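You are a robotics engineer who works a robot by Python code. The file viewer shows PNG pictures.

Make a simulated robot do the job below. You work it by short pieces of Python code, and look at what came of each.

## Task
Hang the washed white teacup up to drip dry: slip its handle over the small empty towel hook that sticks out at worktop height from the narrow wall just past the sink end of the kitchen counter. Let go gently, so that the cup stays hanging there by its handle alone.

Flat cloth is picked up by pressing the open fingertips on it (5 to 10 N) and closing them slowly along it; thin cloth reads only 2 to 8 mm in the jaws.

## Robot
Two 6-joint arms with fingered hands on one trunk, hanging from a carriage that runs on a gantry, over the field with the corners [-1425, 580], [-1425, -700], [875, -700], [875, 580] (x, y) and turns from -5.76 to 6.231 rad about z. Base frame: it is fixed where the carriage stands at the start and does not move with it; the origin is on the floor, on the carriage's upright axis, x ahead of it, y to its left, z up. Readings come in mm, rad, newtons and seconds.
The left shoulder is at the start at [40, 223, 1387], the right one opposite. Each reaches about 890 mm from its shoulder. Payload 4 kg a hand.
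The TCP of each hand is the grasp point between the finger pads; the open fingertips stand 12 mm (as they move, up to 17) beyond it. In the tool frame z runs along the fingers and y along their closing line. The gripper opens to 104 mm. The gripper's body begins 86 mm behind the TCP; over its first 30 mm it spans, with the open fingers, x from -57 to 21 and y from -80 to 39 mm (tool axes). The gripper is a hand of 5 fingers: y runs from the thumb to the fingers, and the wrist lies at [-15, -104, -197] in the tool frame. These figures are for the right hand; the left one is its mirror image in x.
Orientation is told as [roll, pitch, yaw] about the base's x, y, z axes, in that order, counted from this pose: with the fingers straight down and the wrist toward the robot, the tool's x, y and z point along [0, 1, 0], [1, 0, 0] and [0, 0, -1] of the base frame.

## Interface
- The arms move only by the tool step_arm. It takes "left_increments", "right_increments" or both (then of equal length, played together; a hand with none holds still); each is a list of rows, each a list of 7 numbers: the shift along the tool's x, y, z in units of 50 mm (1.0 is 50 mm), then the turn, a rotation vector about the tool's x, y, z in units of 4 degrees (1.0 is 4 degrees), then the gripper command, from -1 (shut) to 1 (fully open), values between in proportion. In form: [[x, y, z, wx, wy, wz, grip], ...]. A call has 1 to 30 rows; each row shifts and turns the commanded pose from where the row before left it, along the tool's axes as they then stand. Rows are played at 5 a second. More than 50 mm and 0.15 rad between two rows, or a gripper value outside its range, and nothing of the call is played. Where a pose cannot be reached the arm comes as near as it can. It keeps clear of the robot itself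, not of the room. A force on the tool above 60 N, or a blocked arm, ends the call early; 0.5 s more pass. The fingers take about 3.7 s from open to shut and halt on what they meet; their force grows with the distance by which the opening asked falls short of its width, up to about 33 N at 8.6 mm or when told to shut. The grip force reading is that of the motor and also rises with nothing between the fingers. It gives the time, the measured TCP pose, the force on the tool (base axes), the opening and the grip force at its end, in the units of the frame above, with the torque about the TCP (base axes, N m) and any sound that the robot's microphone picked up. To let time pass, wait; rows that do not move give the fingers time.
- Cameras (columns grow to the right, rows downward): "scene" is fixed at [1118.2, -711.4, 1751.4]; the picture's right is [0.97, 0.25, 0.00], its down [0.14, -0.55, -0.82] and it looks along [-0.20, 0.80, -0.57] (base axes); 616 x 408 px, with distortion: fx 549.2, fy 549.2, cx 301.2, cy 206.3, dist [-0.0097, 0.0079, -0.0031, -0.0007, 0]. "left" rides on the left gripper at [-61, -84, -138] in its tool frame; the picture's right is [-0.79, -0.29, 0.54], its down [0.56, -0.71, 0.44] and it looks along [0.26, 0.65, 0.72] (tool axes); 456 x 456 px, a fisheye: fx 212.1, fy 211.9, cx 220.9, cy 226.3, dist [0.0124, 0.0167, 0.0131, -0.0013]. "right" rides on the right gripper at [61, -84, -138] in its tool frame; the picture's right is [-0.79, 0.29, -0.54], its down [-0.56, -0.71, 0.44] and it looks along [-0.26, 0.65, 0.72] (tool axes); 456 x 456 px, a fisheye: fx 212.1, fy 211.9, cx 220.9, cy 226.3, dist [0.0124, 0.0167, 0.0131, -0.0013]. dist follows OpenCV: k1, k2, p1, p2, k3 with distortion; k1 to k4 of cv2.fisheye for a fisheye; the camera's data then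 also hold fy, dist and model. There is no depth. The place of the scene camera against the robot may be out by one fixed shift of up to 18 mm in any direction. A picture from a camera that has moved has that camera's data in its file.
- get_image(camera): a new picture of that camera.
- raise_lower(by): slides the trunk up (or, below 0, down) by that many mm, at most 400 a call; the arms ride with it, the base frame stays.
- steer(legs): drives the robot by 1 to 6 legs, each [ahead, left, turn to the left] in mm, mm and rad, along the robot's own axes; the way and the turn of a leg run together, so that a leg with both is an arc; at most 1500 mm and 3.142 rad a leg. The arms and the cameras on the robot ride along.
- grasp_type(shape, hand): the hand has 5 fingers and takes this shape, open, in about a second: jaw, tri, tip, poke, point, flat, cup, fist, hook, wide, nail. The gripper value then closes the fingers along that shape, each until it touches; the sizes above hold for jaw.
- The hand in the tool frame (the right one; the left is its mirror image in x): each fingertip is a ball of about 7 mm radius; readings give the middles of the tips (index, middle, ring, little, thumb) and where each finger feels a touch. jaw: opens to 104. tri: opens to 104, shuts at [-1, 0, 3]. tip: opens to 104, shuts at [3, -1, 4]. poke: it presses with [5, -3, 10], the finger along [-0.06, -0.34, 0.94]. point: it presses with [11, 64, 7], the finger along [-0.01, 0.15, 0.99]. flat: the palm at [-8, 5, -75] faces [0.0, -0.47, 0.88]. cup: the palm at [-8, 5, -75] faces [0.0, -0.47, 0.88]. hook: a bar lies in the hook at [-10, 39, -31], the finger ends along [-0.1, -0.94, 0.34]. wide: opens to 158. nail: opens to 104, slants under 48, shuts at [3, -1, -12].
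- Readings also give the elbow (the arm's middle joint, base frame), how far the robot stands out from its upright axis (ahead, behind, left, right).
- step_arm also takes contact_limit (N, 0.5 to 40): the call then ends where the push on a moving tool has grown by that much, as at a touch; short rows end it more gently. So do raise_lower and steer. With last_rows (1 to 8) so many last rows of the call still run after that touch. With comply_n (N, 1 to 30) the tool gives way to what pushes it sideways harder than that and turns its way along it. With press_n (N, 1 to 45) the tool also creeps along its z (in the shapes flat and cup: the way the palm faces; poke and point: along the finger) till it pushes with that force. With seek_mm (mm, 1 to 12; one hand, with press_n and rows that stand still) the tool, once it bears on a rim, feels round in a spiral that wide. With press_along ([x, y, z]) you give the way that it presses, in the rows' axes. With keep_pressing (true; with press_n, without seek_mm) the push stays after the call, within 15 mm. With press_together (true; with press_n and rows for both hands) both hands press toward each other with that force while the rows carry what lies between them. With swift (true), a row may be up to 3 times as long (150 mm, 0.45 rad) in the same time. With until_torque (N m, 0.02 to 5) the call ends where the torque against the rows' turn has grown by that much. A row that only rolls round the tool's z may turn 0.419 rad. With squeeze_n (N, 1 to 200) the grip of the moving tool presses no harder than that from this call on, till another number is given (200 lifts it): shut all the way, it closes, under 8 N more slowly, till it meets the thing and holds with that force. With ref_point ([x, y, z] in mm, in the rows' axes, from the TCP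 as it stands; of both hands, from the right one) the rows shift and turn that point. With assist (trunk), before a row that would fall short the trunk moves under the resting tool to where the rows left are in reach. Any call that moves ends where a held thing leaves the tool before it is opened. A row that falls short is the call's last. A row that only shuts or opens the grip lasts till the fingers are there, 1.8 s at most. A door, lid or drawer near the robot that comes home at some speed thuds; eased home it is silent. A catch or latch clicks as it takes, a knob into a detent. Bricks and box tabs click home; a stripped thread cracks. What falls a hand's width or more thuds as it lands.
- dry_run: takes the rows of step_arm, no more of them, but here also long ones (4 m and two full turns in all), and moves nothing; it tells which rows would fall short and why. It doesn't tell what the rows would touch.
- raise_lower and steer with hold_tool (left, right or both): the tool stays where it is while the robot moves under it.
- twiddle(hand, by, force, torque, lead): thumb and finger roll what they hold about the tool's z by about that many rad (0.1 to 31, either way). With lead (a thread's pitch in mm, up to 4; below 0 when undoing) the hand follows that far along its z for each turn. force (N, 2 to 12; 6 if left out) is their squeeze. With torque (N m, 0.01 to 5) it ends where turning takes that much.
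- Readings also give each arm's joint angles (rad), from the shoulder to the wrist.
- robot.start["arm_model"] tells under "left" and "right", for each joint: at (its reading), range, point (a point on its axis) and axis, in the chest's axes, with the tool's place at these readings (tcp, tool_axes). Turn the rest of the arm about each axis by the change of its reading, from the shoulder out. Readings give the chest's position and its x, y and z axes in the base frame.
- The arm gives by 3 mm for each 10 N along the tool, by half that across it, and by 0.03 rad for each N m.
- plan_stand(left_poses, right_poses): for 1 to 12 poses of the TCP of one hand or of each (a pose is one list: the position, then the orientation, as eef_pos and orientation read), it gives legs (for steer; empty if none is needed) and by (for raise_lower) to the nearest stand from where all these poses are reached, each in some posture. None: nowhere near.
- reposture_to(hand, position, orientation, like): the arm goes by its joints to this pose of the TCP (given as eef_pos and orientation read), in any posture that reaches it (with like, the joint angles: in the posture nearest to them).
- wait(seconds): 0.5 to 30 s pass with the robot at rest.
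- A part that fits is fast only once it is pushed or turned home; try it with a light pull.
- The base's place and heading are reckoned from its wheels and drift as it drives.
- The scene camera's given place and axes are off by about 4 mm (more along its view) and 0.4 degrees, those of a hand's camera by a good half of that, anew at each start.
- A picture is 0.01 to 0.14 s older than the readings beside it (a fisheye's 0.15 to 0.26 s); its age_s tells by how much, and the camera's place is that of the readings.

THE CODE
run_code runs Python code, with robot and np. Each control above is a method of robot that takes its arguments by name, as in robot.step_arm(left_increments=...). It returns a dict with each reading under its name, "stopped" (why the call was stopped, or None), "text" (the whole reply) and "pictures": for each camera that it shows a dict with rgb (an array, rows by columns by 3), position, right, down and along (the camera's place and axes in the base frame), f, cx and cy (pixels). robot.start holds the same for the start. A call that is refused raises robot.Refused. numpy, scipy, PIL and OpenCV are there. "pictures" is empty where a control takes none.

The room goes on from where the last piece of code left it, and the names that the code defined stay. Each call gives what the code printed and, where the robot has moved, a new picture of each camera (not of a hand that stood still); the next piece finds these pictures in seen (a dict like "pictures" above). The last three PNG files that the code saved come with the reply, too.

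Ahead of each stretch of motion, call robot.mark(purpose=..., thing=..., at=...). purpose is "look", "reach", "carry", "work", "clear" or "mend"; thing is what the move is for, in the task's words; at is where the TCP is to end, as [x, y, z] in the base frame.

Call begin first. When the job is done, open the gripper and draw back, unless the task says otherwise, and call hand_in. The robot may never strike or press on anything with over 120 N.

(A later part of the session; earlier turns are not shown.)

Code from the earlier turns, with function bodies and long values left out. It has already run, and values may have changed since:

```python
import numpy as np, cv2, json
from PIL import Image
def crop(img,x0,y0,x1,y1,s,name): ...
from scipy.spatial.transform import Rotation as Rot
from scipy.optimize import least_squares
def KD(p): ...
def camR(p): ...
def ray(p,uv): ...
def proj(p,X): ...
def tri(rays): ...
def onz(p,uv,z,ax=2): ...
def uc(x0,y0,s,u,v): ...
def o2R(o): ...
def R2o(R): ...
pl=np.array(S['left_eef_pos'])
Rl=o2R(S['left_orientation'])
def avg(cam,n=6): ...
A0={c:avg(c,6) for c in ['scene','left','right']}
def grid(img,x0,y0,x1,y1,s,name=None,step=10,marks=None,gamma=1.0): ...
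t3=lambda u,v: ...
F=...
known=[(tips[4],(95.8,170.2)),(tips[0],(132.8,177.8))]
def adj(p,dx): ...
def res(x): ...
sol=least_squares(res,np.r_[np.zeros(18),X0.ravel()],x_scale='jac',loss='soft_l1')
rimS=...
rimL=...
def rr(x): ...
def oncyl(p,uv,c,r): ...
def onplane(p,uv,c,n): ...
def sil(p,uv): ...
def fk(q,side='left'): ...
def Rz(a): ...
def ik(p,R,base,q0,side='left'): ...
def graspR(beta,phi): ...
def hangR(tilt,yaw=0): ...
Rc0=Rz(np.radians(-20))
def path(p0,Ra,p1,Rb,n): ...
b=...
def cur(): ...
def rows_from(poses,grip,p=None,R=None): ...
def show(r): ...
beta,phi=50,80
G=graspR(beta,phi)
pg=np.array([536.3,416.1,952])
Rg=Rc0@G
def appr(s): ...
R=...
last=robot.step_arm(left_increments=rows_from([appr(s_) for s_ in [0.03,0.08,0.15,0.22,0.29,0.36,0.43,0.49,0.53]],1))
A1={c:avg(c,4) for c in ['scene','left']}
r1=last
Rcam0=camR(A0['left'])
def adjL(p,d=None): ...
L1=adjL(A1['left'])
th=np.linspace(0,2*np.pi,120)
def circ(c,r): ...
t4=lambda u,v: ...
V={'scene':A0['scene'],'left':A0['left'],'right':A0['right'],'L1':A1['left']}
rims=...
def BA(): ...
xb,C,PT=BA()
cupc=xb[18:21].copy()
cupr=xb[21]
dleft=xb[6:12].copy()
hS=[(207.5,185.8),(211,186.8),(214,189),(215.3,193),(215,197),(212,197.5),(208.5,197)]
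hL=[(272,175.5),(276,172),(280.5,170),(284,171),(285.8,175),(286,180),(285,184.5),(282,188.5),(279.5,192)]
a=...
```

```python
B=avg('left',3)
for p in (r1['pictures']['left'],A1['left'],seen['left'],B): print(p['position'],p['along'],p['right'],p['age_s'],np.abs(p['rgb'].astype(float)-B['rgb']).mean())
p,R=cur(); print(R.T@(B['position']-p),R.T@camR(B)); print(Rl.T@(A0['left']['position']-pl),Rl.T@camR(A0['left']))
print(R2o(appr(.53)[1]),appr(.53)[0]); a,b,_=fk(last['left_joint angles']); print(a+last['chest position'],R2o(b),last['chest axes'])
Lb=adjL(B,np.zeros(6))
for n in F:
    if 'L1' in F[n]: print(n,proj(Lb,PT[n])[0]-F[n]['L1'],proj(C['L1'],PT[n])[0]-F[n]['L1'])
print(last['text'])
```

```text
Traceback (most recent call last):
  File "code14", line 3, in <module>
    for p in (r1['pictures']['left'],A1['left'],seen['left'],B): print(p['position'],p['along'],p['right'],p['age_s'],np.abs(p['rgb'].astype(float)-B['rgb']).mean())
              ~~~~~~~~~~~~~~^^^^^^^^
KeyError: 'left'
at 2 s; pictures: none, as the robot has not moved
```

```python
for p in (A1['left'],seen['left'],B): print(p['position'],p['along'],p['right'],p['age_s'],np.abs(p['rgb'].astype(float)-B['rgb']).mean())
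p,R=cur(); print(R.T@(B['position']-p),R.T@camR(B)); print(Rl.T@(A0['left']['position']-pl),Rl.T@camR(A0['left']))
print(R2o(appr(.53)[1]),appr(.53)[0]); a,b,_=fk(last['left_joint angles']); print(a+last['chest position'],R2o(b),last['chest axes'])
Lb=adjL(B,np.zeros(6))
for n in F:
    if 'L1' in F[n]: print(n,proj(Lb,PT[n])[0]-F[n]['L1'],proj(C['L1'],PT[n])[0]-F[n]['L1'])
print(last['text'])
Image.fromarray(np.dstack([A1['left']['rgb'][...,1],B['rgb'][...,1],B['rgb'][...,1]])).resize((1368,1368),Image.BICUBIC).save('a.png')
```

```text
[ 429.   242.7 1157.7] [ 0.198  0.677 -0.709] [ 0.574 -0.666 -0.476] 0.203 5.964978006053145
[ 429.   242.7 1157.7] [ 0.198  0.677 -0.709] [ 0.574 -0.666 -0.476] 0.203 6.619956781573817
[ 429.   242.7 1157.7] [ 0.198  0.677 -0.709] [ 0.574 -0.666 -0.476] 0.203 0.0
[ -58.813  -85.771 -138.001] [[-0.79   0.557  0.256]
 [-0.288 -0.706  0.647]
 [ 0.542  0.437  0.718]]
[ -59.777  -83.299 -139.477] [[-0.789  0.559  0.257]
 [-0.288 -0.705  0.648]
 [ 0.543  0.437  0.717]]
[-0.093 -0.045  1.018] [ 436.035  344.68  1017.213]
[ 437.11   343.586 1018.305] [-0.098 -0.045  1.018] [[1.0, 0.0, 0.0001], [0.0, 1.0, -0.0002], [-0.0001, 0.0002, 1.0]]
seamfront [-2.017  0.349] [-0.491  0.042]
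seamrim [-1.311 -0.422] [-0.508 -0.006]
plankA [0.237 0.186] [-0.351 -0.883]
plankB [0.395 1.601] [ 0.04 -0.  ]
plankC [5.973 0.264] [-0.032 -0.163]
plankD [6.459 0.805] [0.305 0.184]
hob [-0.853 -1.384] [0.004 0.217]
bluecap [ 5.367 -3.407] [ 0.803 -0.622]
nozzle [ 3.201 -2.215] [-1.236  0.326]
knot3 [-1.475  1.543] [-0.232  0.167]
ccorner [ 7.394 -0.75 ] [ 0.059 -0.539]
time: 2.2
left_eef_pos: [438.7, 344.9, 1018.7]
left_orientation: [-0.096, -0.045, 1.019]
left_ft_force: [-0.5, 0.0, 1.1]
left_ft_torque: [0.0, 0.01, 0.01]
left_finger_gap: 103.4
left_gripper_force: 0.1
left_shape: jaw
left_fingertips: [[-11.1, 57.8, 2.8], [10.3, 59.7, 4.0], [31.4, 58.9, 0.6], [55.1, 55.8, -18.1], [-0.3, -58.5, 2.8]]
left_joint angles: [0.052, -0.051, 0.0, 2.073, -0.572, -1.621, 0.86]
left_elbow: [88.2, 208.2, 1046.7]
right_eef_pos: [592.1, -424.9, 1266.9]
right_orientation: [-0.001, -0.001, 0.0]
right_ft_force: [0.1, -0.8, -0.8]
right_ft_torque: [0.02, 0.01, 0.01]
right_finger_gap: 103.7
right_gripper_force: 0.0
right_shape: jaw
right_fingertips: [[10.5, 58.0, 2.8], [-9.7, 58.8, 4.0], [-31.0, 58.8, -0.2], [-54.8, 55.2, -17.8], [-0.4, -59.2, 1.7]]
right_joint angles: [0.88, 0.482, 0.0, 1.703, 0.499, -1.922, 0.066]
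right_elbow: [294.1, -380.3, 1214.8]
left joints allow a turn about the tool's z of: [2.793, -0.698]
trunk travel left (down, up): [-800.0, 0.0]
robot x, y, heading: [-1.2, 1.4, 0.003]
stands out: [668.0, 94.0, 430.0, 487.0]
chest position: [-0.3, -0.4, 1387.3]
chest axes: [[1.0, 0.0, 0.0001], [0.0, 1.0, -0.0002], [-0.0001, 0.0002, 1.0]]
at 2 s; pictures: a.png
```

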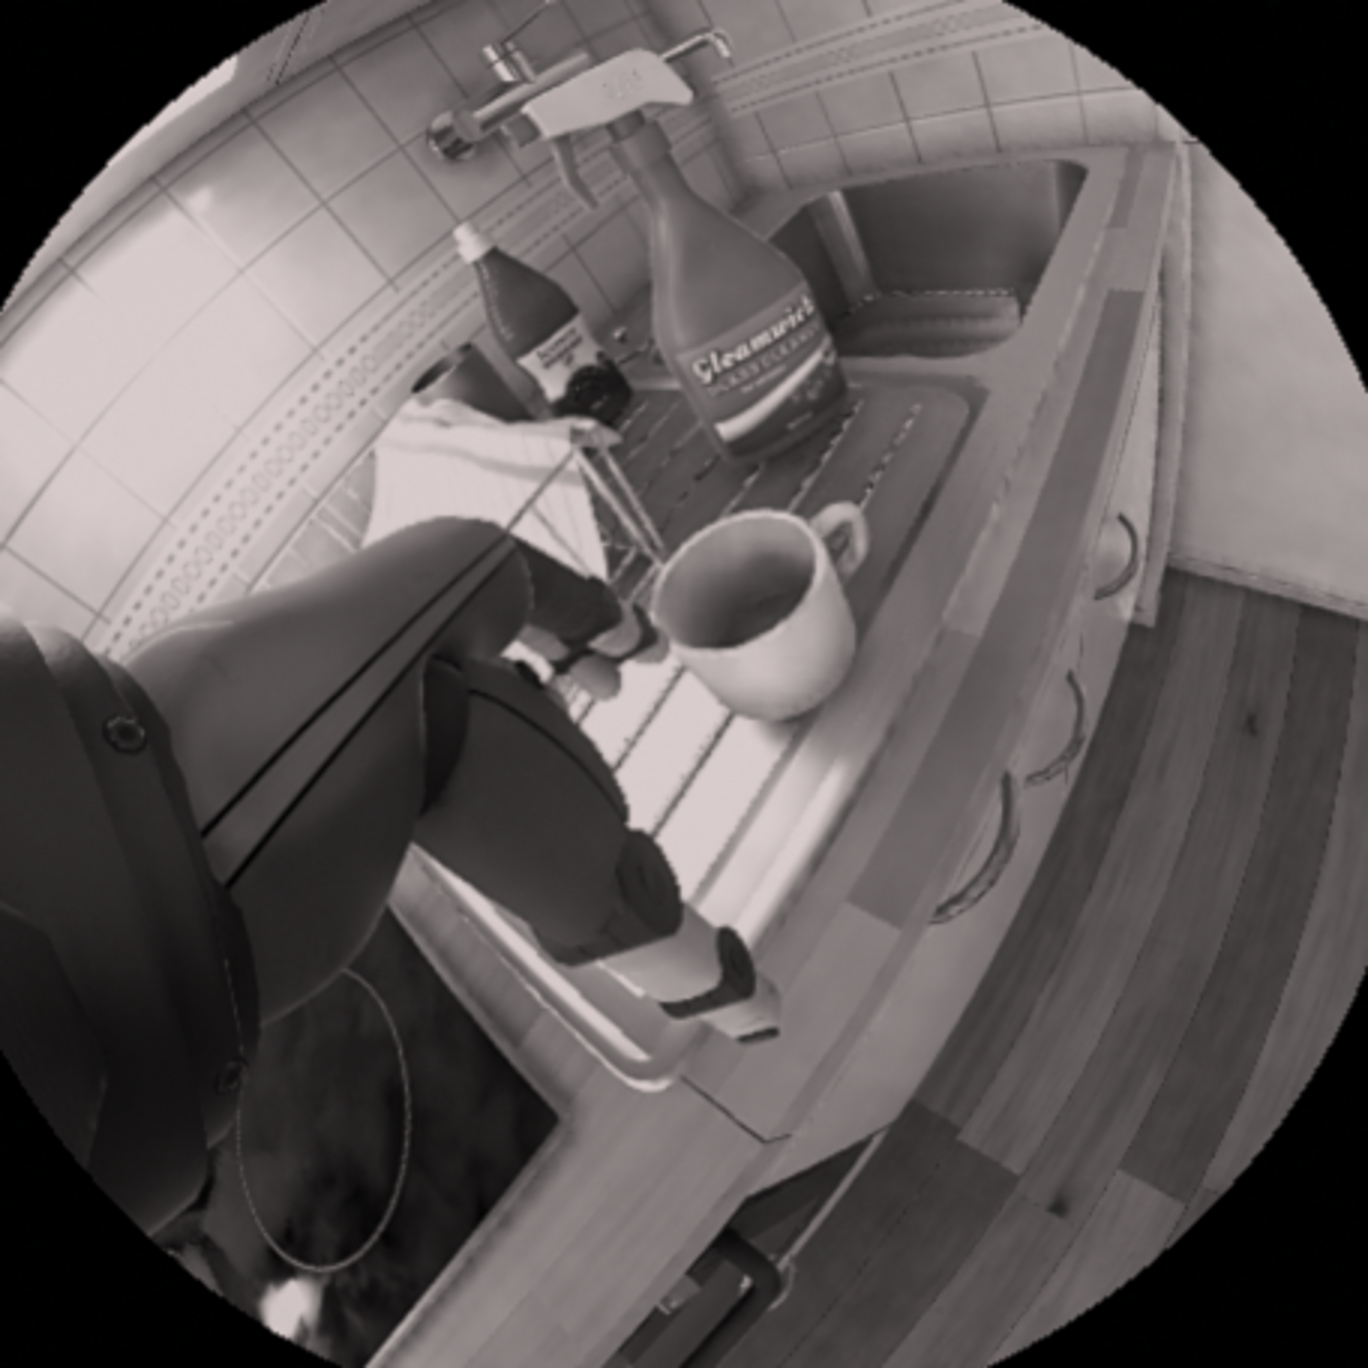

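```python
last=robot.wait(seconds=0.5); show(last)
B=avg('left',4)
def track(a,b,pts,w=21):
    ga=cv2.cvtColor(a,cv2.COLOR_RGB2GRAY).astype(float);gb=cv2.cvtColor(b,cv2.COLOR_RGB2GRAY).astype(float)
    gb=np.clip(gb*ga.mean()/gb.mean(),0,255)
    n,st,e=cv2.calcOpticalFlowPyrLK(ga.astype(np.uint8),gb.astype(np.uint8),np.array(pts,np.float32).reshape(-1,1,2),None,winSize=(w,w),maxLevel=1)
    return n[:,0]
ns=[n for n in F if 'L1' in F[n]]
new=track(A1['left']['rgb'],B['rgb'],[F[n]['L1'] for n in ns])
for n,uv in zip(ns,new): print(n,uv-F[n]['L1'])
nr=track(A1['left']['rgb'],B['rgb'],rims['L1'],25); print((nr-rims['L1']).T)
nh=track(A1['left']['rgb'],B['rgb'],hL,17); print((nh-hL).T)
grid(B['rgb'],210,160,296,246,12,'a.png',step=5,marks=[(nr,(0,255,0)),(nh,(0,0,255))])
```

```text
stopped None
time 2.7
left_eef_pos [438.3, 345.3, 1018.6]
left_orientation [-0.097, -0.048, 1.017]
left_ft_force [0.3, 0.2, -0.1]
left_ft_torque [-0.01, -0.02, 0.01]
left_finger_gap 103.4
left_gripper_force 0.1
left_joint angles [0.051, -0.051, 0.0, 2.075, -0.574, -1.62, 0.859]
left_elbow [85.3, 206.7, 1044.1]
chest position [-0.4, -0.3, 1387.3]
robot x, y, heading [-1.2, 1.4, 0.003]
left_mean force [0.2, 0.01, 0.23]
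right_mean force [-0.07, 0.15, 0.1]
seamfront [-4.206  2.746]
seamrim [-3.561  1.821]
plankA [-1.565  4.693]
plankB [-1.575  4.863]
plankC [7.243 2.538]
plankD [-9.327 26.593]
hob [-2.876 -0.393]
bluecap [ 5.577 -2.209]
nozzle [ 4.736 -1.435]
knot3 [-2.309  3.482]
ccorner [0.245 0.398]
[[0.938 1.761 2.953 2.929 1.395 2.275 2.489 2.641 2.701 2.7   2.507 2.55  2.211 2.528 2.117 0.538 0.566]
 [1.202 1.78  0.692 1.084 2.238 1.974 2.102 2.318 2.546 2.588 2.403 2.343 2.754 2.554 2.669 2.375 1.094]]
[[2.687 2.854 3.247 3.441 3.374 3.321 3.669 2.587 2.577]
 [2.834 2.828 2.721 2.75  2.735 2.337 1.493 2.626 2.629]]
at 3 s; pictures: scene, a.png
```

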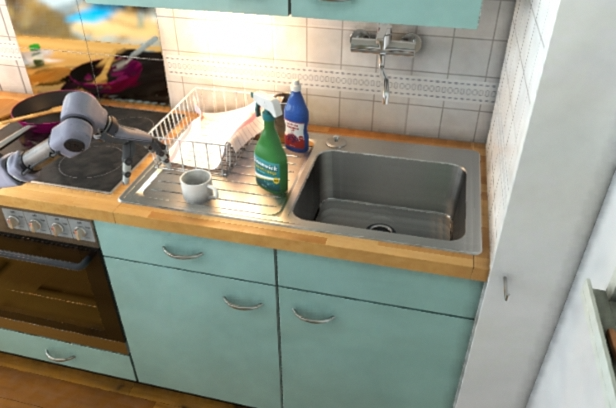

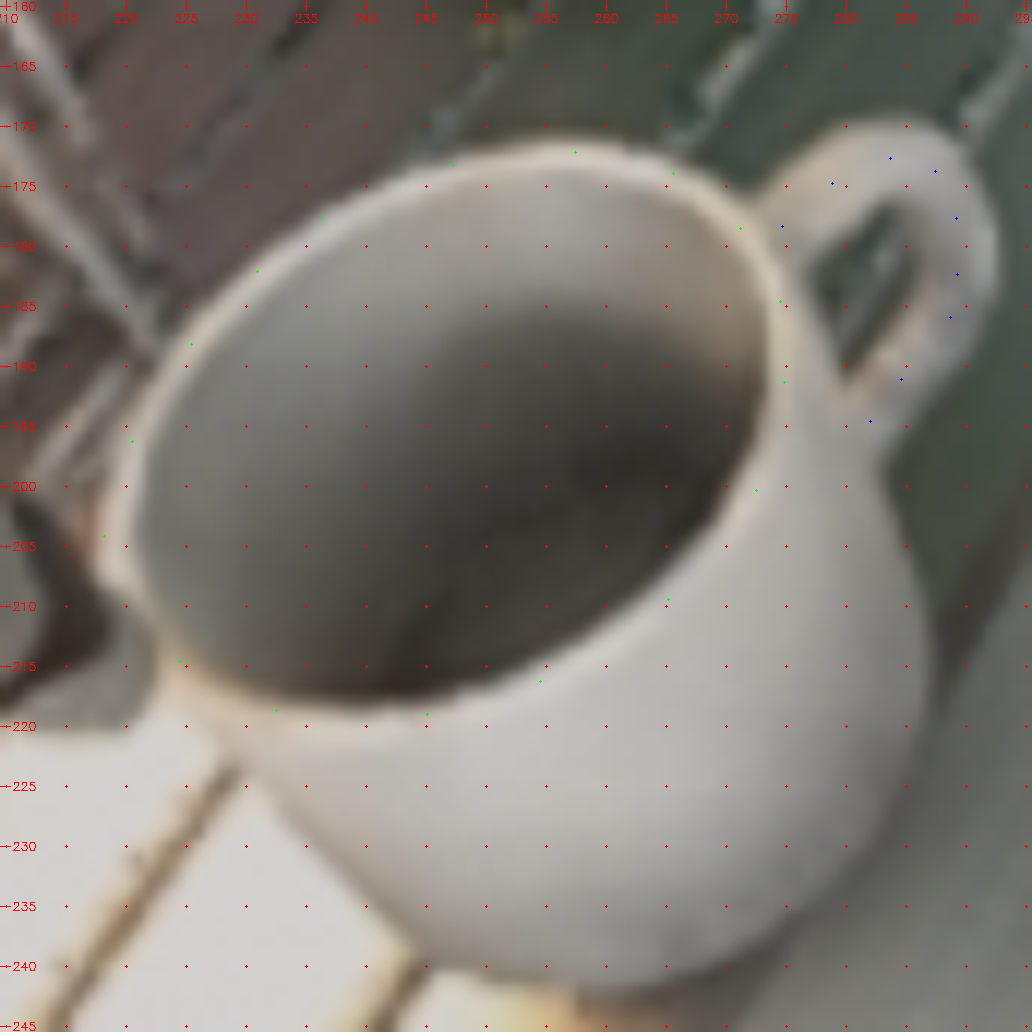

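```python
for n,uv in zip(ns,new):
    if n in('plankD','ccorner'): del F[n]['L1']
    else: F[n]['L1']=tuple(uv)
nr[0]=(219.4,204.5); rims['L1']=[tuple(u) for u in nr]; V['L1']=B; hL=[tuple(u) for u in nh]
xb,C,PT=BA()
for n in PT: print(n,PT[n])
cupc=xb[18:21].copy();cupr=xb[21];dleft=xb[6:12].copy();dscene=xb[:6].copy()
for az in (-18,-20,-22):
    a=np.radians(az); h=np.array([np.cos(a),np.sin(a),0]); n=np.array([-h[1],h[0],0])
    for c,L in (('scene',hS),('L1',hL)):
        print(az,c,[np.round([(onplane(C[c],uv,cupc,n)-cupc)@h,onplane(C[c],uv,cupc,n)[2]-cupc[2]],1).tolist() for uv in L])
```

```text
[[-3.026 -4.216 -7.699 -0.003  0.001 -0.   ]
 [ 0.784  1.005 -1.089  0.001  0.003 -0.006]
 [ 0.337  0.229  0.526  0.002 -0.005 -0.   ]] 
cup [536.409 416.282 971.361  40.023] 
 [[-0.163  0.013  0.217 -0.    -0.001  0.   ]
 [ 0.057 -0.048 -0.226 -0.001 -0.     0.   ]] rms 0.5903466052788083 2.5009989775260997
hookbend [1332.414  220.769  898.32 ]
hooktip [1332.807  219.448  915.331]
hookroot [1333.191  296.138  897.464]
seamfront [346.954 297.867 907.01 ]
seamrim [346.268 340.912 907.557]
plankA [444.297 323.627 908.054]
plankB [445.149 298.767 907.802]
plankC [914.167 326.573 907.319]
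plankD [914.603 301.847 907.592]
hob [295.58  373.128 912.906]
bluecap [ 727.374  745.789 1130.187]
nozzle [ 664.852  544.021 1165.621]
knot1 [1138.43    49.521    0.758]
knot2 [ 795.977 -343.076   -0.22 ]
knot3 [254.699  28.982  -0.135]
ccorner [1297.399  303.735  907.005]
-18 scene [[40.2, -14.1], [52.2, -13.1], [61.9, -16.6], [65.0, -28.1], [62.3, -41.8], [51.4, -47.3], [38.9, -50.2]]
-18 L1 [[46.7, -12.3], [54.8, -12.5], [63.3, -15.7], [68.5, -22.2], [68.9, -30.9], [66.4, -38.7], [63.1, -43.8], [53.4, -46.3], [47.3, -48.5]]
-20 scene [[41.6, -12.8], [54.0, -11.4], [64.1, -14.6], [67.2, -26.0], [64.5, -39.7], [53.2, -45.6], [40.3, -48.9]]
-20 L1 [[46.0, -10.7], [53.9, -10.6], [62.2, -13.5], [67.1, -19.8], [67.5, -28.4], [65.1, -36.1], [62.0, -41.3], [52.5, -44.2], [46.5, -46.6]]
-22 scene [[43.1, -11.5], [56.0, -9.6], [66.4, -12.5], [69.6, -23.8], [66.8, -37.5], [55.1, -43.8], [41.8, -47.5]]
-22 L1 [[45.3, -9.2], [53.0, -8.8], [61.1, -11.4], [65.9, -17.4], [66.3, -25.9], [64.0, -33.6], [60.9, -38.9], [51.7, -42.1], [45.9, -44.7]]
at 3 s; pictures: none, as the robot has not moved
```

```python
uu=Rc0@np.array([np.sin(np.radians(beta)),np.cos(np.radians(beta)),0])
pg=np.array([cupc[0],cupc[1],951.])+3*uu
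poses=[appr(s_) for s_ in [0.57,0.63,0.70,0.77,0.84,0.91,0.97]]+[(pg-Rg[:,2]*d,Rg) for d in (54,40,26,14,6,1,0,0)]
last=robot.step_arm(left_increments=rows_from(poses,1)); show(last); print(pg,R2o(Rg))
B2=avg('left',3); grid(B2['rgb'],130,190,370,430,4,'a.png',marks=[(proj(adjL(B2),circ(cupc,cupr)),(0,255,0))])
grid(avg('scene',3)['rgb'],140,100,260,220,8,'b.png')
```

```text
stopped None
time 5.8
left_eef_pos [537.4, 415.7, 950.0]
left_orientation [-0.168, 0.002, 1.923]
left_ft_force [0.2, -0.7, 0.2]
left_ft_torque [-0.02, 0.02, -0.03]
left_finger_gap 103.9
left_gripper_force 0.0
left_joint angles [0.478, 0.063, 0.0, 1.216, -0.611, -1.737, 1.859]
left_elbow [226.0, 242.7, 1091.7]
chest position [-0.4, -0.3, 1387.3]
robot x, y, heading [-1.2, 1.4, 0.003]
left_touch [None, None, None, None, [-4.3, -43.0, -21.8]]
left joints allow a turn about the tool's z of [4.189, -0.873]
[539.228 417.308 951.   ] [-0.175  0.     1.92 ]
at 6 s; pictures: scene, left, a.png, b.png
```

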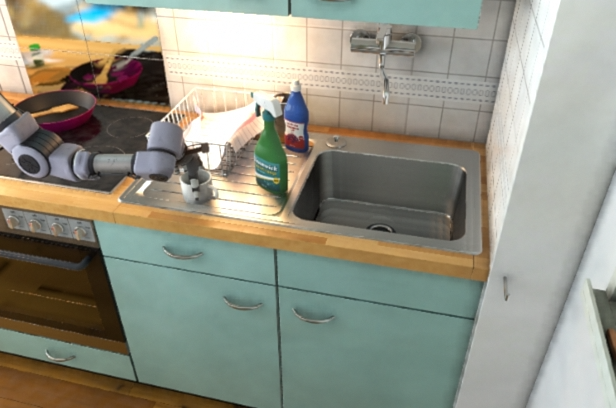

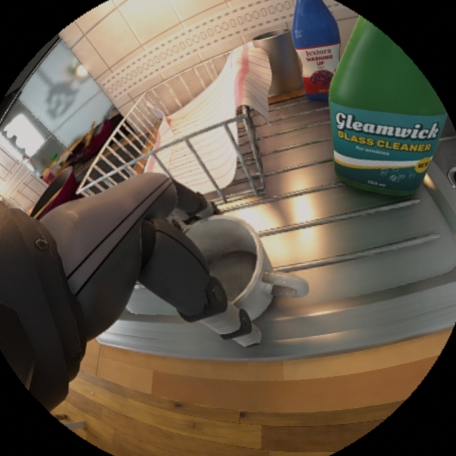

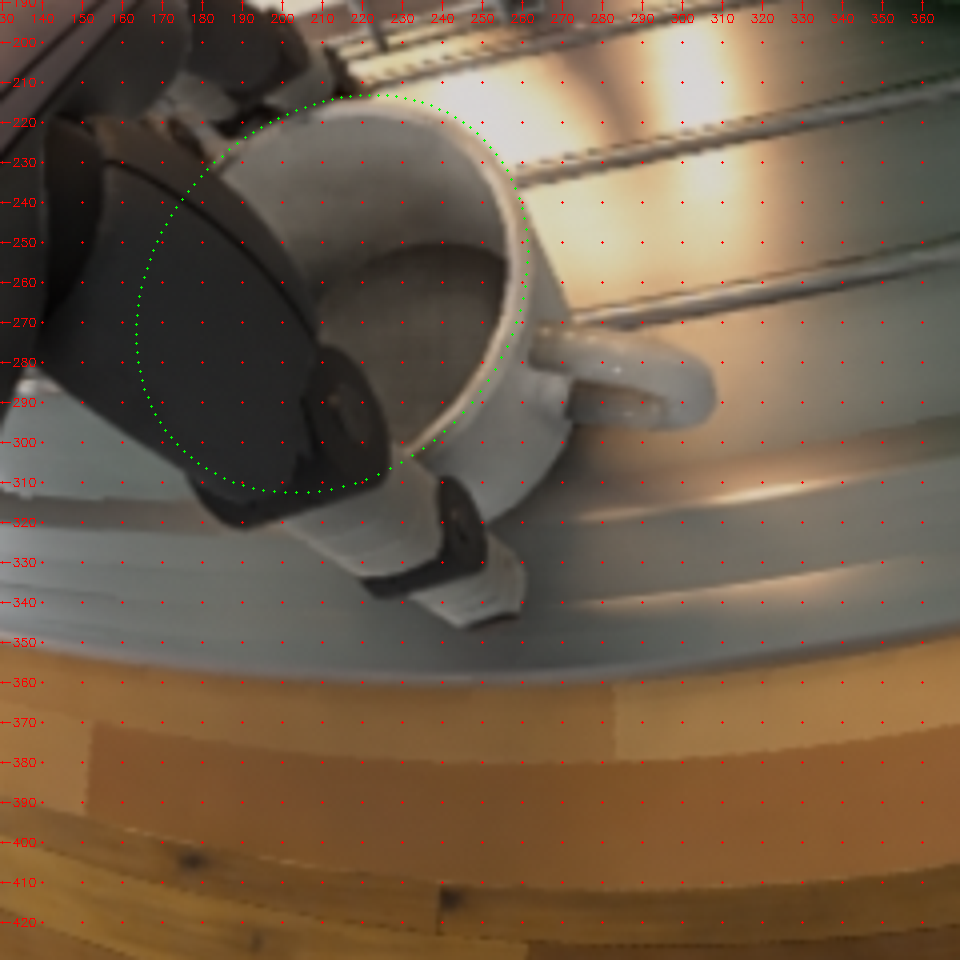

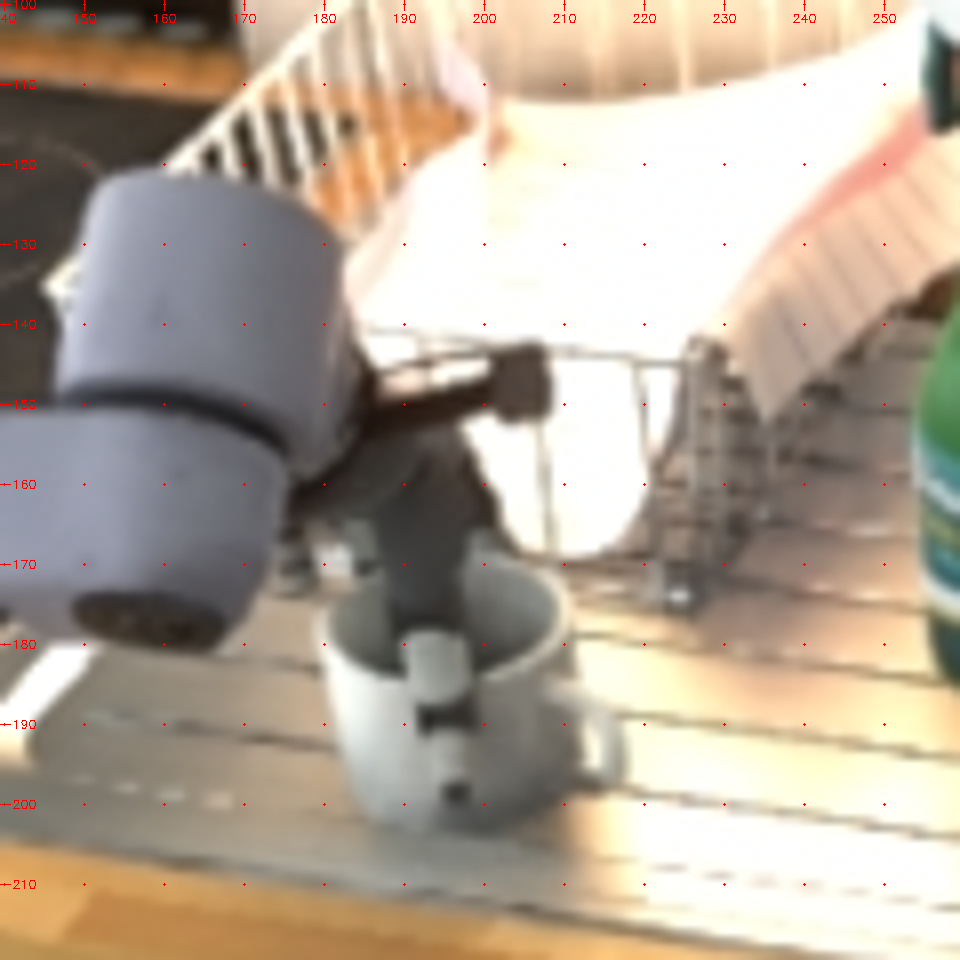

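```python
b_=np.radians(beta); u_c=np.array([np.sin(b_),np.cos(b_),0]); t_c=np.array([np.cos(b_),-np.sin(b_),0])
G2=Rot.from_rotvec(u_c*np.radians(13)).as_matrix()@G
print(G2.T@np.array([0,0,-1.]))
Rg2=Rc0@G2; pg2=np.array([cupc[0],cupc[1],949.])+Rc0@(2*u_c+1.2*t_c)
q,e,pts=ik(pg2,Rg2,(0,0,0,1387.4),last['left_joint angles']); print(q,e,pg2)
Rh=hangR(16); ph=np.array([1333,237,899])-Rh@np.array([60,0,0])
for base in [(650,-100,0,1187),(650,-150,0,1187),(650,-100,0,1137),(650,-150,0,1087),(680,-100,0,1287)]:
    qq=q;em=0
    for k,(p,R) in enumerate(path(pg2,Rg2,ph,Rh@G2,6)):
        b=np.array([0,0,0,1387.4])*(1-(k+1)/6)+np.array(base)*(k+1)/6
        qq,e,pts=ik(p,R,b,qq); em=max(em,e)
    print('   ',base,qq,round(e,1),round(em,1),pts[3].round(),pts[5].round())
rim2=[(186,229.5),(200,219.5),(212,216.2),(225,216),(238,219.5),(249,227),(256,238),(258.5,252),(257.5,266),(253,281),(245,293.5),(234,303)]
Lb=adjL(B2); s=least_squares(lambda x:[np.hypot(*(onz(Lb,uv,x[2])[:2]-x[:2]))-cupr for uv in rim2],cupc); print(s.x,s.fun)
```

```text
[ 0.169 -0.225  0.96 ]
[ 0.505  0.     0.     1.045 -0.879 -1.689  1.914] 3.956009209197562e-13 [538.699 415.839 949.   ]
    (650, -100, 0, 1187) [ 0.453 -0.14   0.     1.221 -0.979 -1.15   3.002] 4.5 4.5 [866.  75. 894.] [1173.   98.  944.]
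    (650, -150, 0, 1187) [ 0.456 -0.041  0.     1.216 -0.892 -1.123  3.002] 0.2 0.2 [869.  59. 892.] [1175.   95.  940.]
    (650, -100, 0, 1137) [ 0.492 -0.158  0.     1.313 -0.97  -1.233  2.914] 0.0 0.0 [877.  69. 852.] [1175.   95.  940.]
    (650, -150, 0, 1087) [ 0.546 -0.055  0.     1.417 -0.827 -1.319  2.774] 0.0 0.0 [894.  54. 809.] [1175.   94.  940.]
    (680, -100, 0, 1287) [ 0.322 -0.103  0.     1.192 -0.901 -1.028  3.002] 30.8 30.8 [857.  88. 972.] [1167.  116.  970.]
[534.47  415.323 970.126] [-0.762  0.731  0.269 -0.154 -0.116  0.186  0.089 -0.445 -0.402  0.19   0.405 -0.036]
at 6 s; pictures: none, as the robot has not moved
```

```python
pg2=np.array([537.7,415.0,948.7]); p,R=cur()
poses=path(p,R,pg2,Rg2,3)+[(pg2,Rg2)]*4
last=robot.step_arm(left_increments=rows_from(poses,[1,1,1,-1,-1,-1,-1]),squeeze_n=24); show(last); print(last['left_fingertips'])
B3=avg('left',3); grid(B3['rgb'],130,190,370,430,4,'a.png',marks=[(proj(adjL(B3),circ(cupc,cupr)),(0,255,0))])
grid(avg('scene',3)['rgb'],140,100,260,220,8,'b.png')
```

```text
stopped None
time 9.1
left_eef_pos [538.8, 414.9, 950.5]
left_orientation [-0.175, -0.228, 1.915]
left_ft_force [-1.1, -0.4, 1.1]
left_ft_torque [-0.17, -0.01, -0.03]
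left_finger_gap 78.3
left_gripper_force 24.4
left_joint angles [0.501, -0.002, 0.0, 1.054, -0.88, -1.689, 1.908]
left_elbow [231.7, 223.0, 1099.2]
chest position [-0.4, -0.4, 1387.3]
robot x, y, heading [-1.2, 1.4, 0.003]
left_mean force [0.14, -0.72, 0.84]
left_touch [[-8.8, 43.2, -13.7], [8.3, 42.2, 3.0], None, None, [-1.7, -40.4, 3.7]]
right_mean force [0.01, -0.31, 0.14]
left joints allow a turn about the tool's z of [4.712, -1.047]
[[-10.4, 49.5, 4.9], [10.4, 46.9, 3.3], [29.7, 45.1, -0.2], [53.4, 45.2, -13.3], [1.2, -44.7, 3.4]]
at 9 s; pictures: scene, left, a.png, b.png
```

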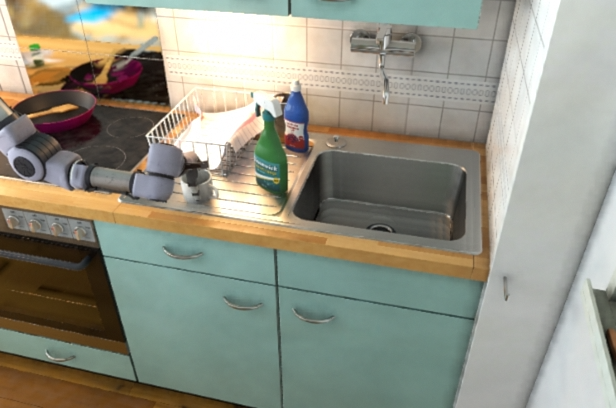

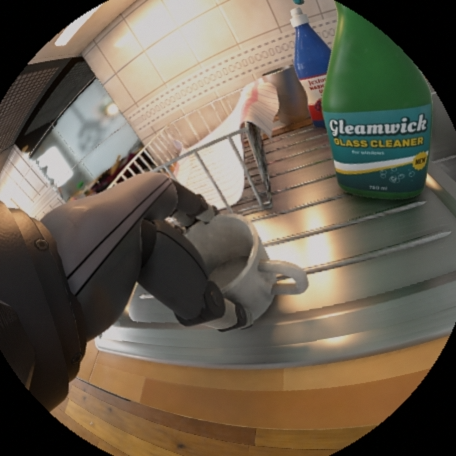

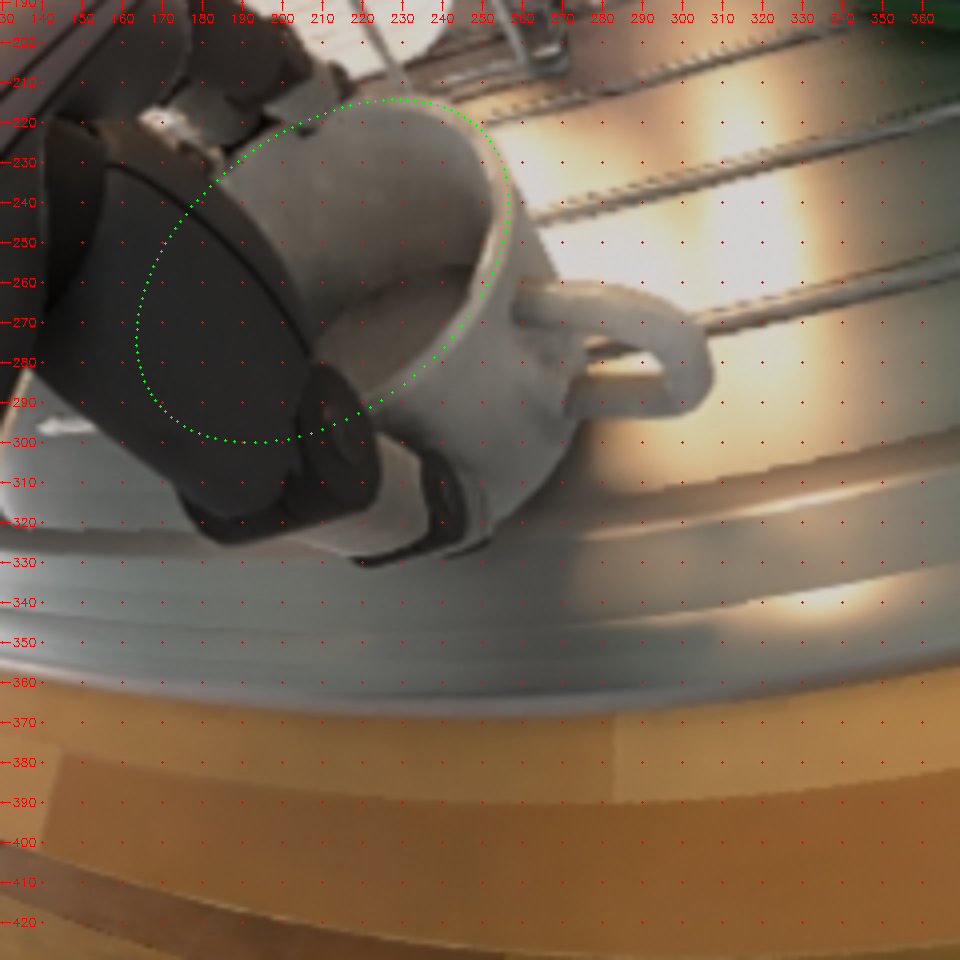

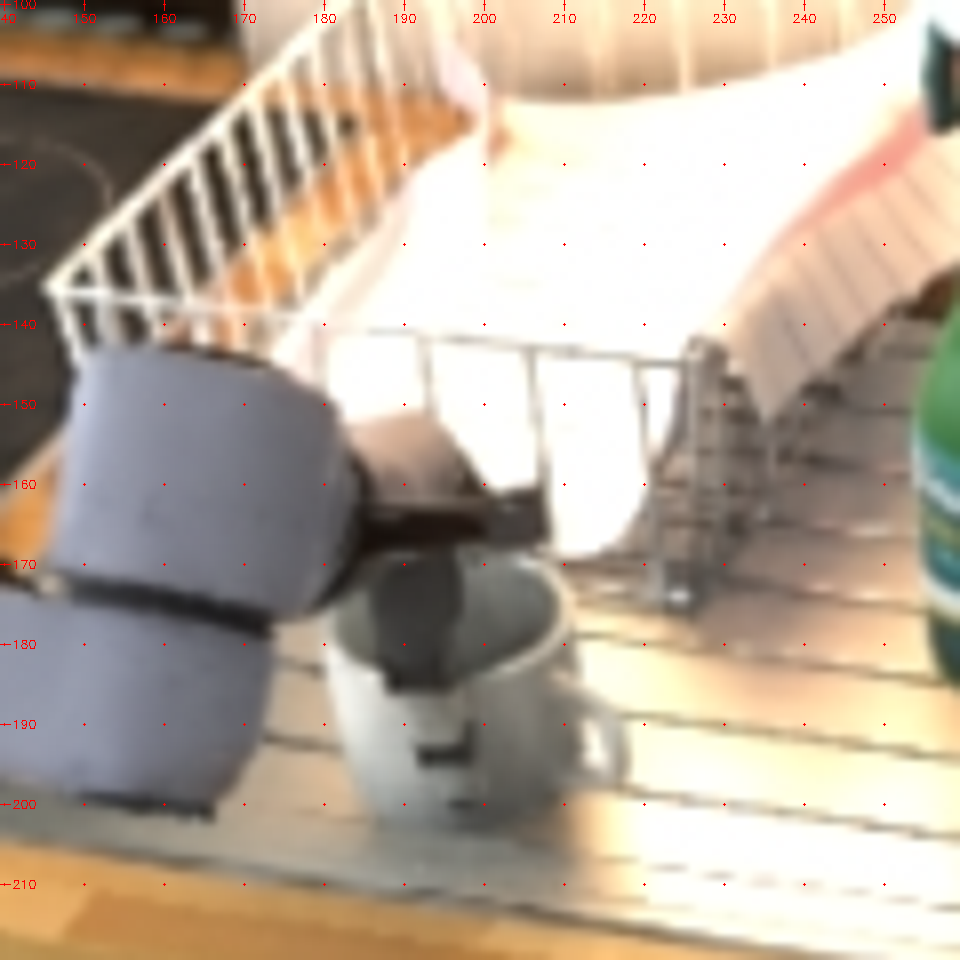

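```python
rgrasp=last
robot.mark(purpose='carry',thing='white teacup',at=[1316,240,842])
p,R=cur()
poses=[(p+np.array([0,dy,dz]),R) for dy,dz in [(0,5),(0,15),(-3,30),(-8,45),(-12,54)]]
last=robot.step_arm(left_increments=rows_from(poses,-1)); show(last); print(last['left_fingertips'])
B4=avg('left',3)
a=grid(B3['rgb'],170,195,330,345,5);b=grid(B4['rgb'],170,195,330,345,5); Image.fromarray(np.hstack([a,b])).save('a.png')
```

```text
stopped None
time 10.4
left_eef_pos [536.5, 403.4, 1002.6]
left_orientation [-0.176, -0.229, 1.917]
left_ft_force [-0.9, -0.1, -1.7]
left_ft_torque [-0.01, 0.03, 0.0]
left_finger_gap 69.8
left_gripper_force 24.0
left_joint angles [0.518, -0.024, 0.0, 1.194, -0.925, -1.796, 1.789]
left_elbow [236.0, 213.6, 1103.9]
chest position [-0.5, -0.4, 1387.3]
robot x, y, heading [-1.2, 1.4, 0.003]
left_touch [[-10.1, 41.7, -15.0], [9.7, 41.2, 3.0], None, None, [-1.3, -35.8, 4.6]]
left joints allow a turn about the tool's z of [3.491, -0.349]
[[-10.0, 45.9, 4.7], [10.2, 44.7, 3.4], [28.5, 41.4, -0.1], [52.5, 42.5, -11.9], [-1.4, -40.8, 3.6]]
at 10 s; pictures: scene, left, a.png
```

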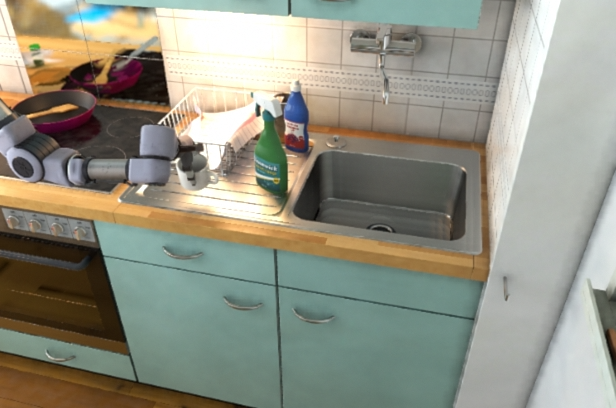

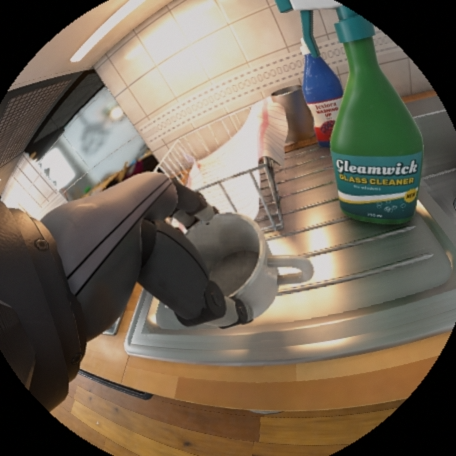

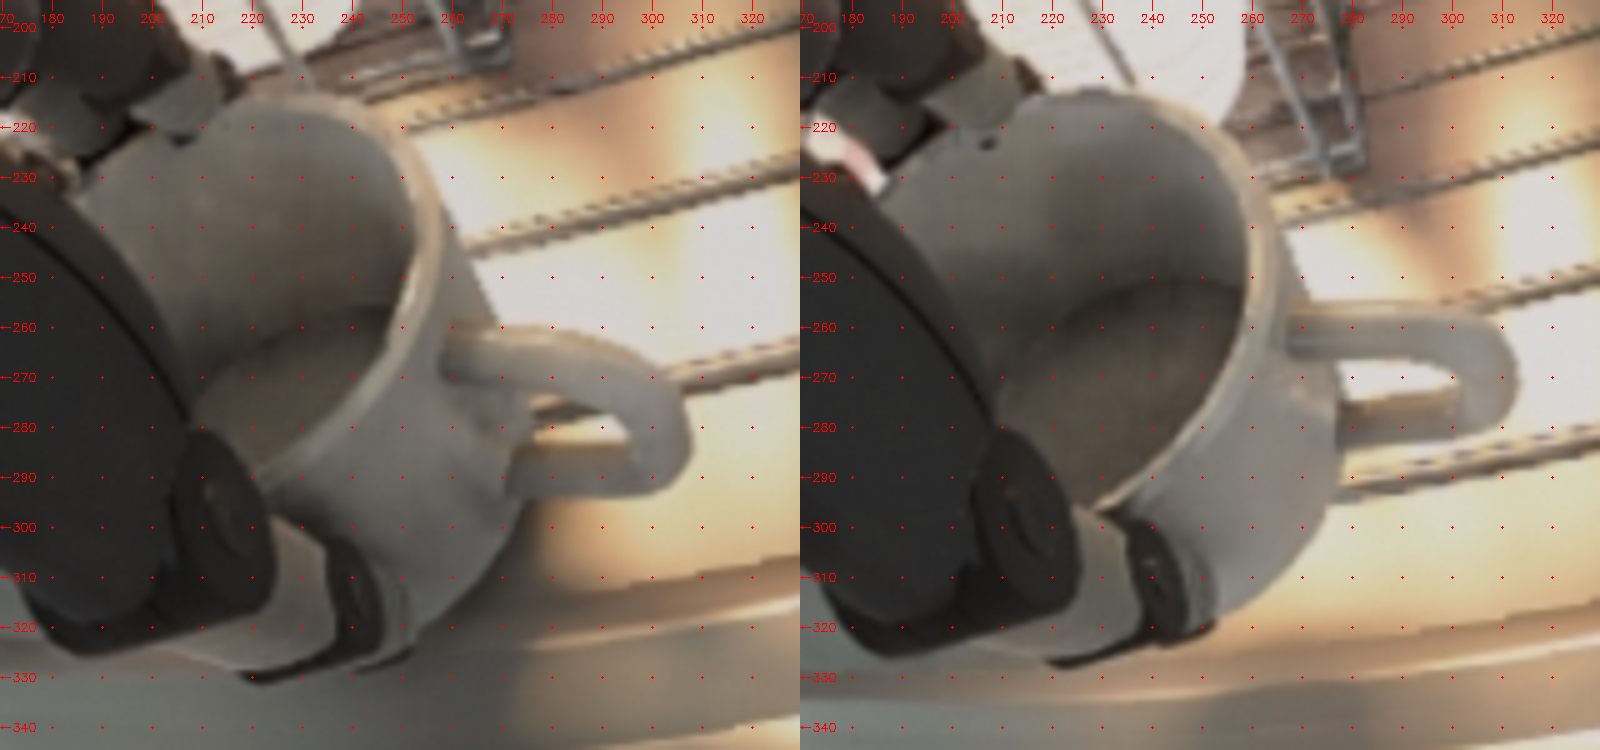

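```python
last=robot.wait(seconds=0.7); show(last); print(last['left_fingertips'])
B5=avg('left',4); S5=avg('scene',4)
a=grid(B4['rgb'],170,195,330,345,5);b=grid(B5['rgb'],170,195,330,345,5); Image.fromarray(np.hstack([a,b])).save('a.png')
grid(B5['rgb'],175,200,325,335,8,'b.png',step=5)
grid(S5['rgb'],165,140,235,205,14,'c.png',step=5)
```

```text
stopped None
time 11.1
left_eef_pos [536.8, 403.6, 1002.7]
left_orientation [-0.176, -0.229, 1.917]
left_ft_force [0.4, 0.1, -2.0]
left_ft_torque [0.0, -0.01, 0.01]
left_finger_gap 69.8
left_gripper_force 23.8
left_joint angles [0.518, -0.024, 0.0, 1.192, -0.925, -1.794, 1.789]
left_elbow [236.0, 213.6, 1103.9]
chest position [-0.5, -0.4, 1387.3]
robot x, y, heading [-1.2, 1.4, 0.003]
left_mean force [0.04, 0.05, -2.28]
left_touch [[-9.7, 42.3, -14.7], [9.6, 40.9, 3.0], None, None, [-0.3, -36.0, 3.8]]
right_mean force [0.0, -0.2, -0.08]
[[-10.0, 45.9, 4.7], [10.2, 44.7, 3.4], [28.5, 41.4, -0.1], [52.7, 40.8, -12.0], [-0.2, -40.1, 2.6]]
at 11 s; pictures: scene, a.png, b.png, c.png
```

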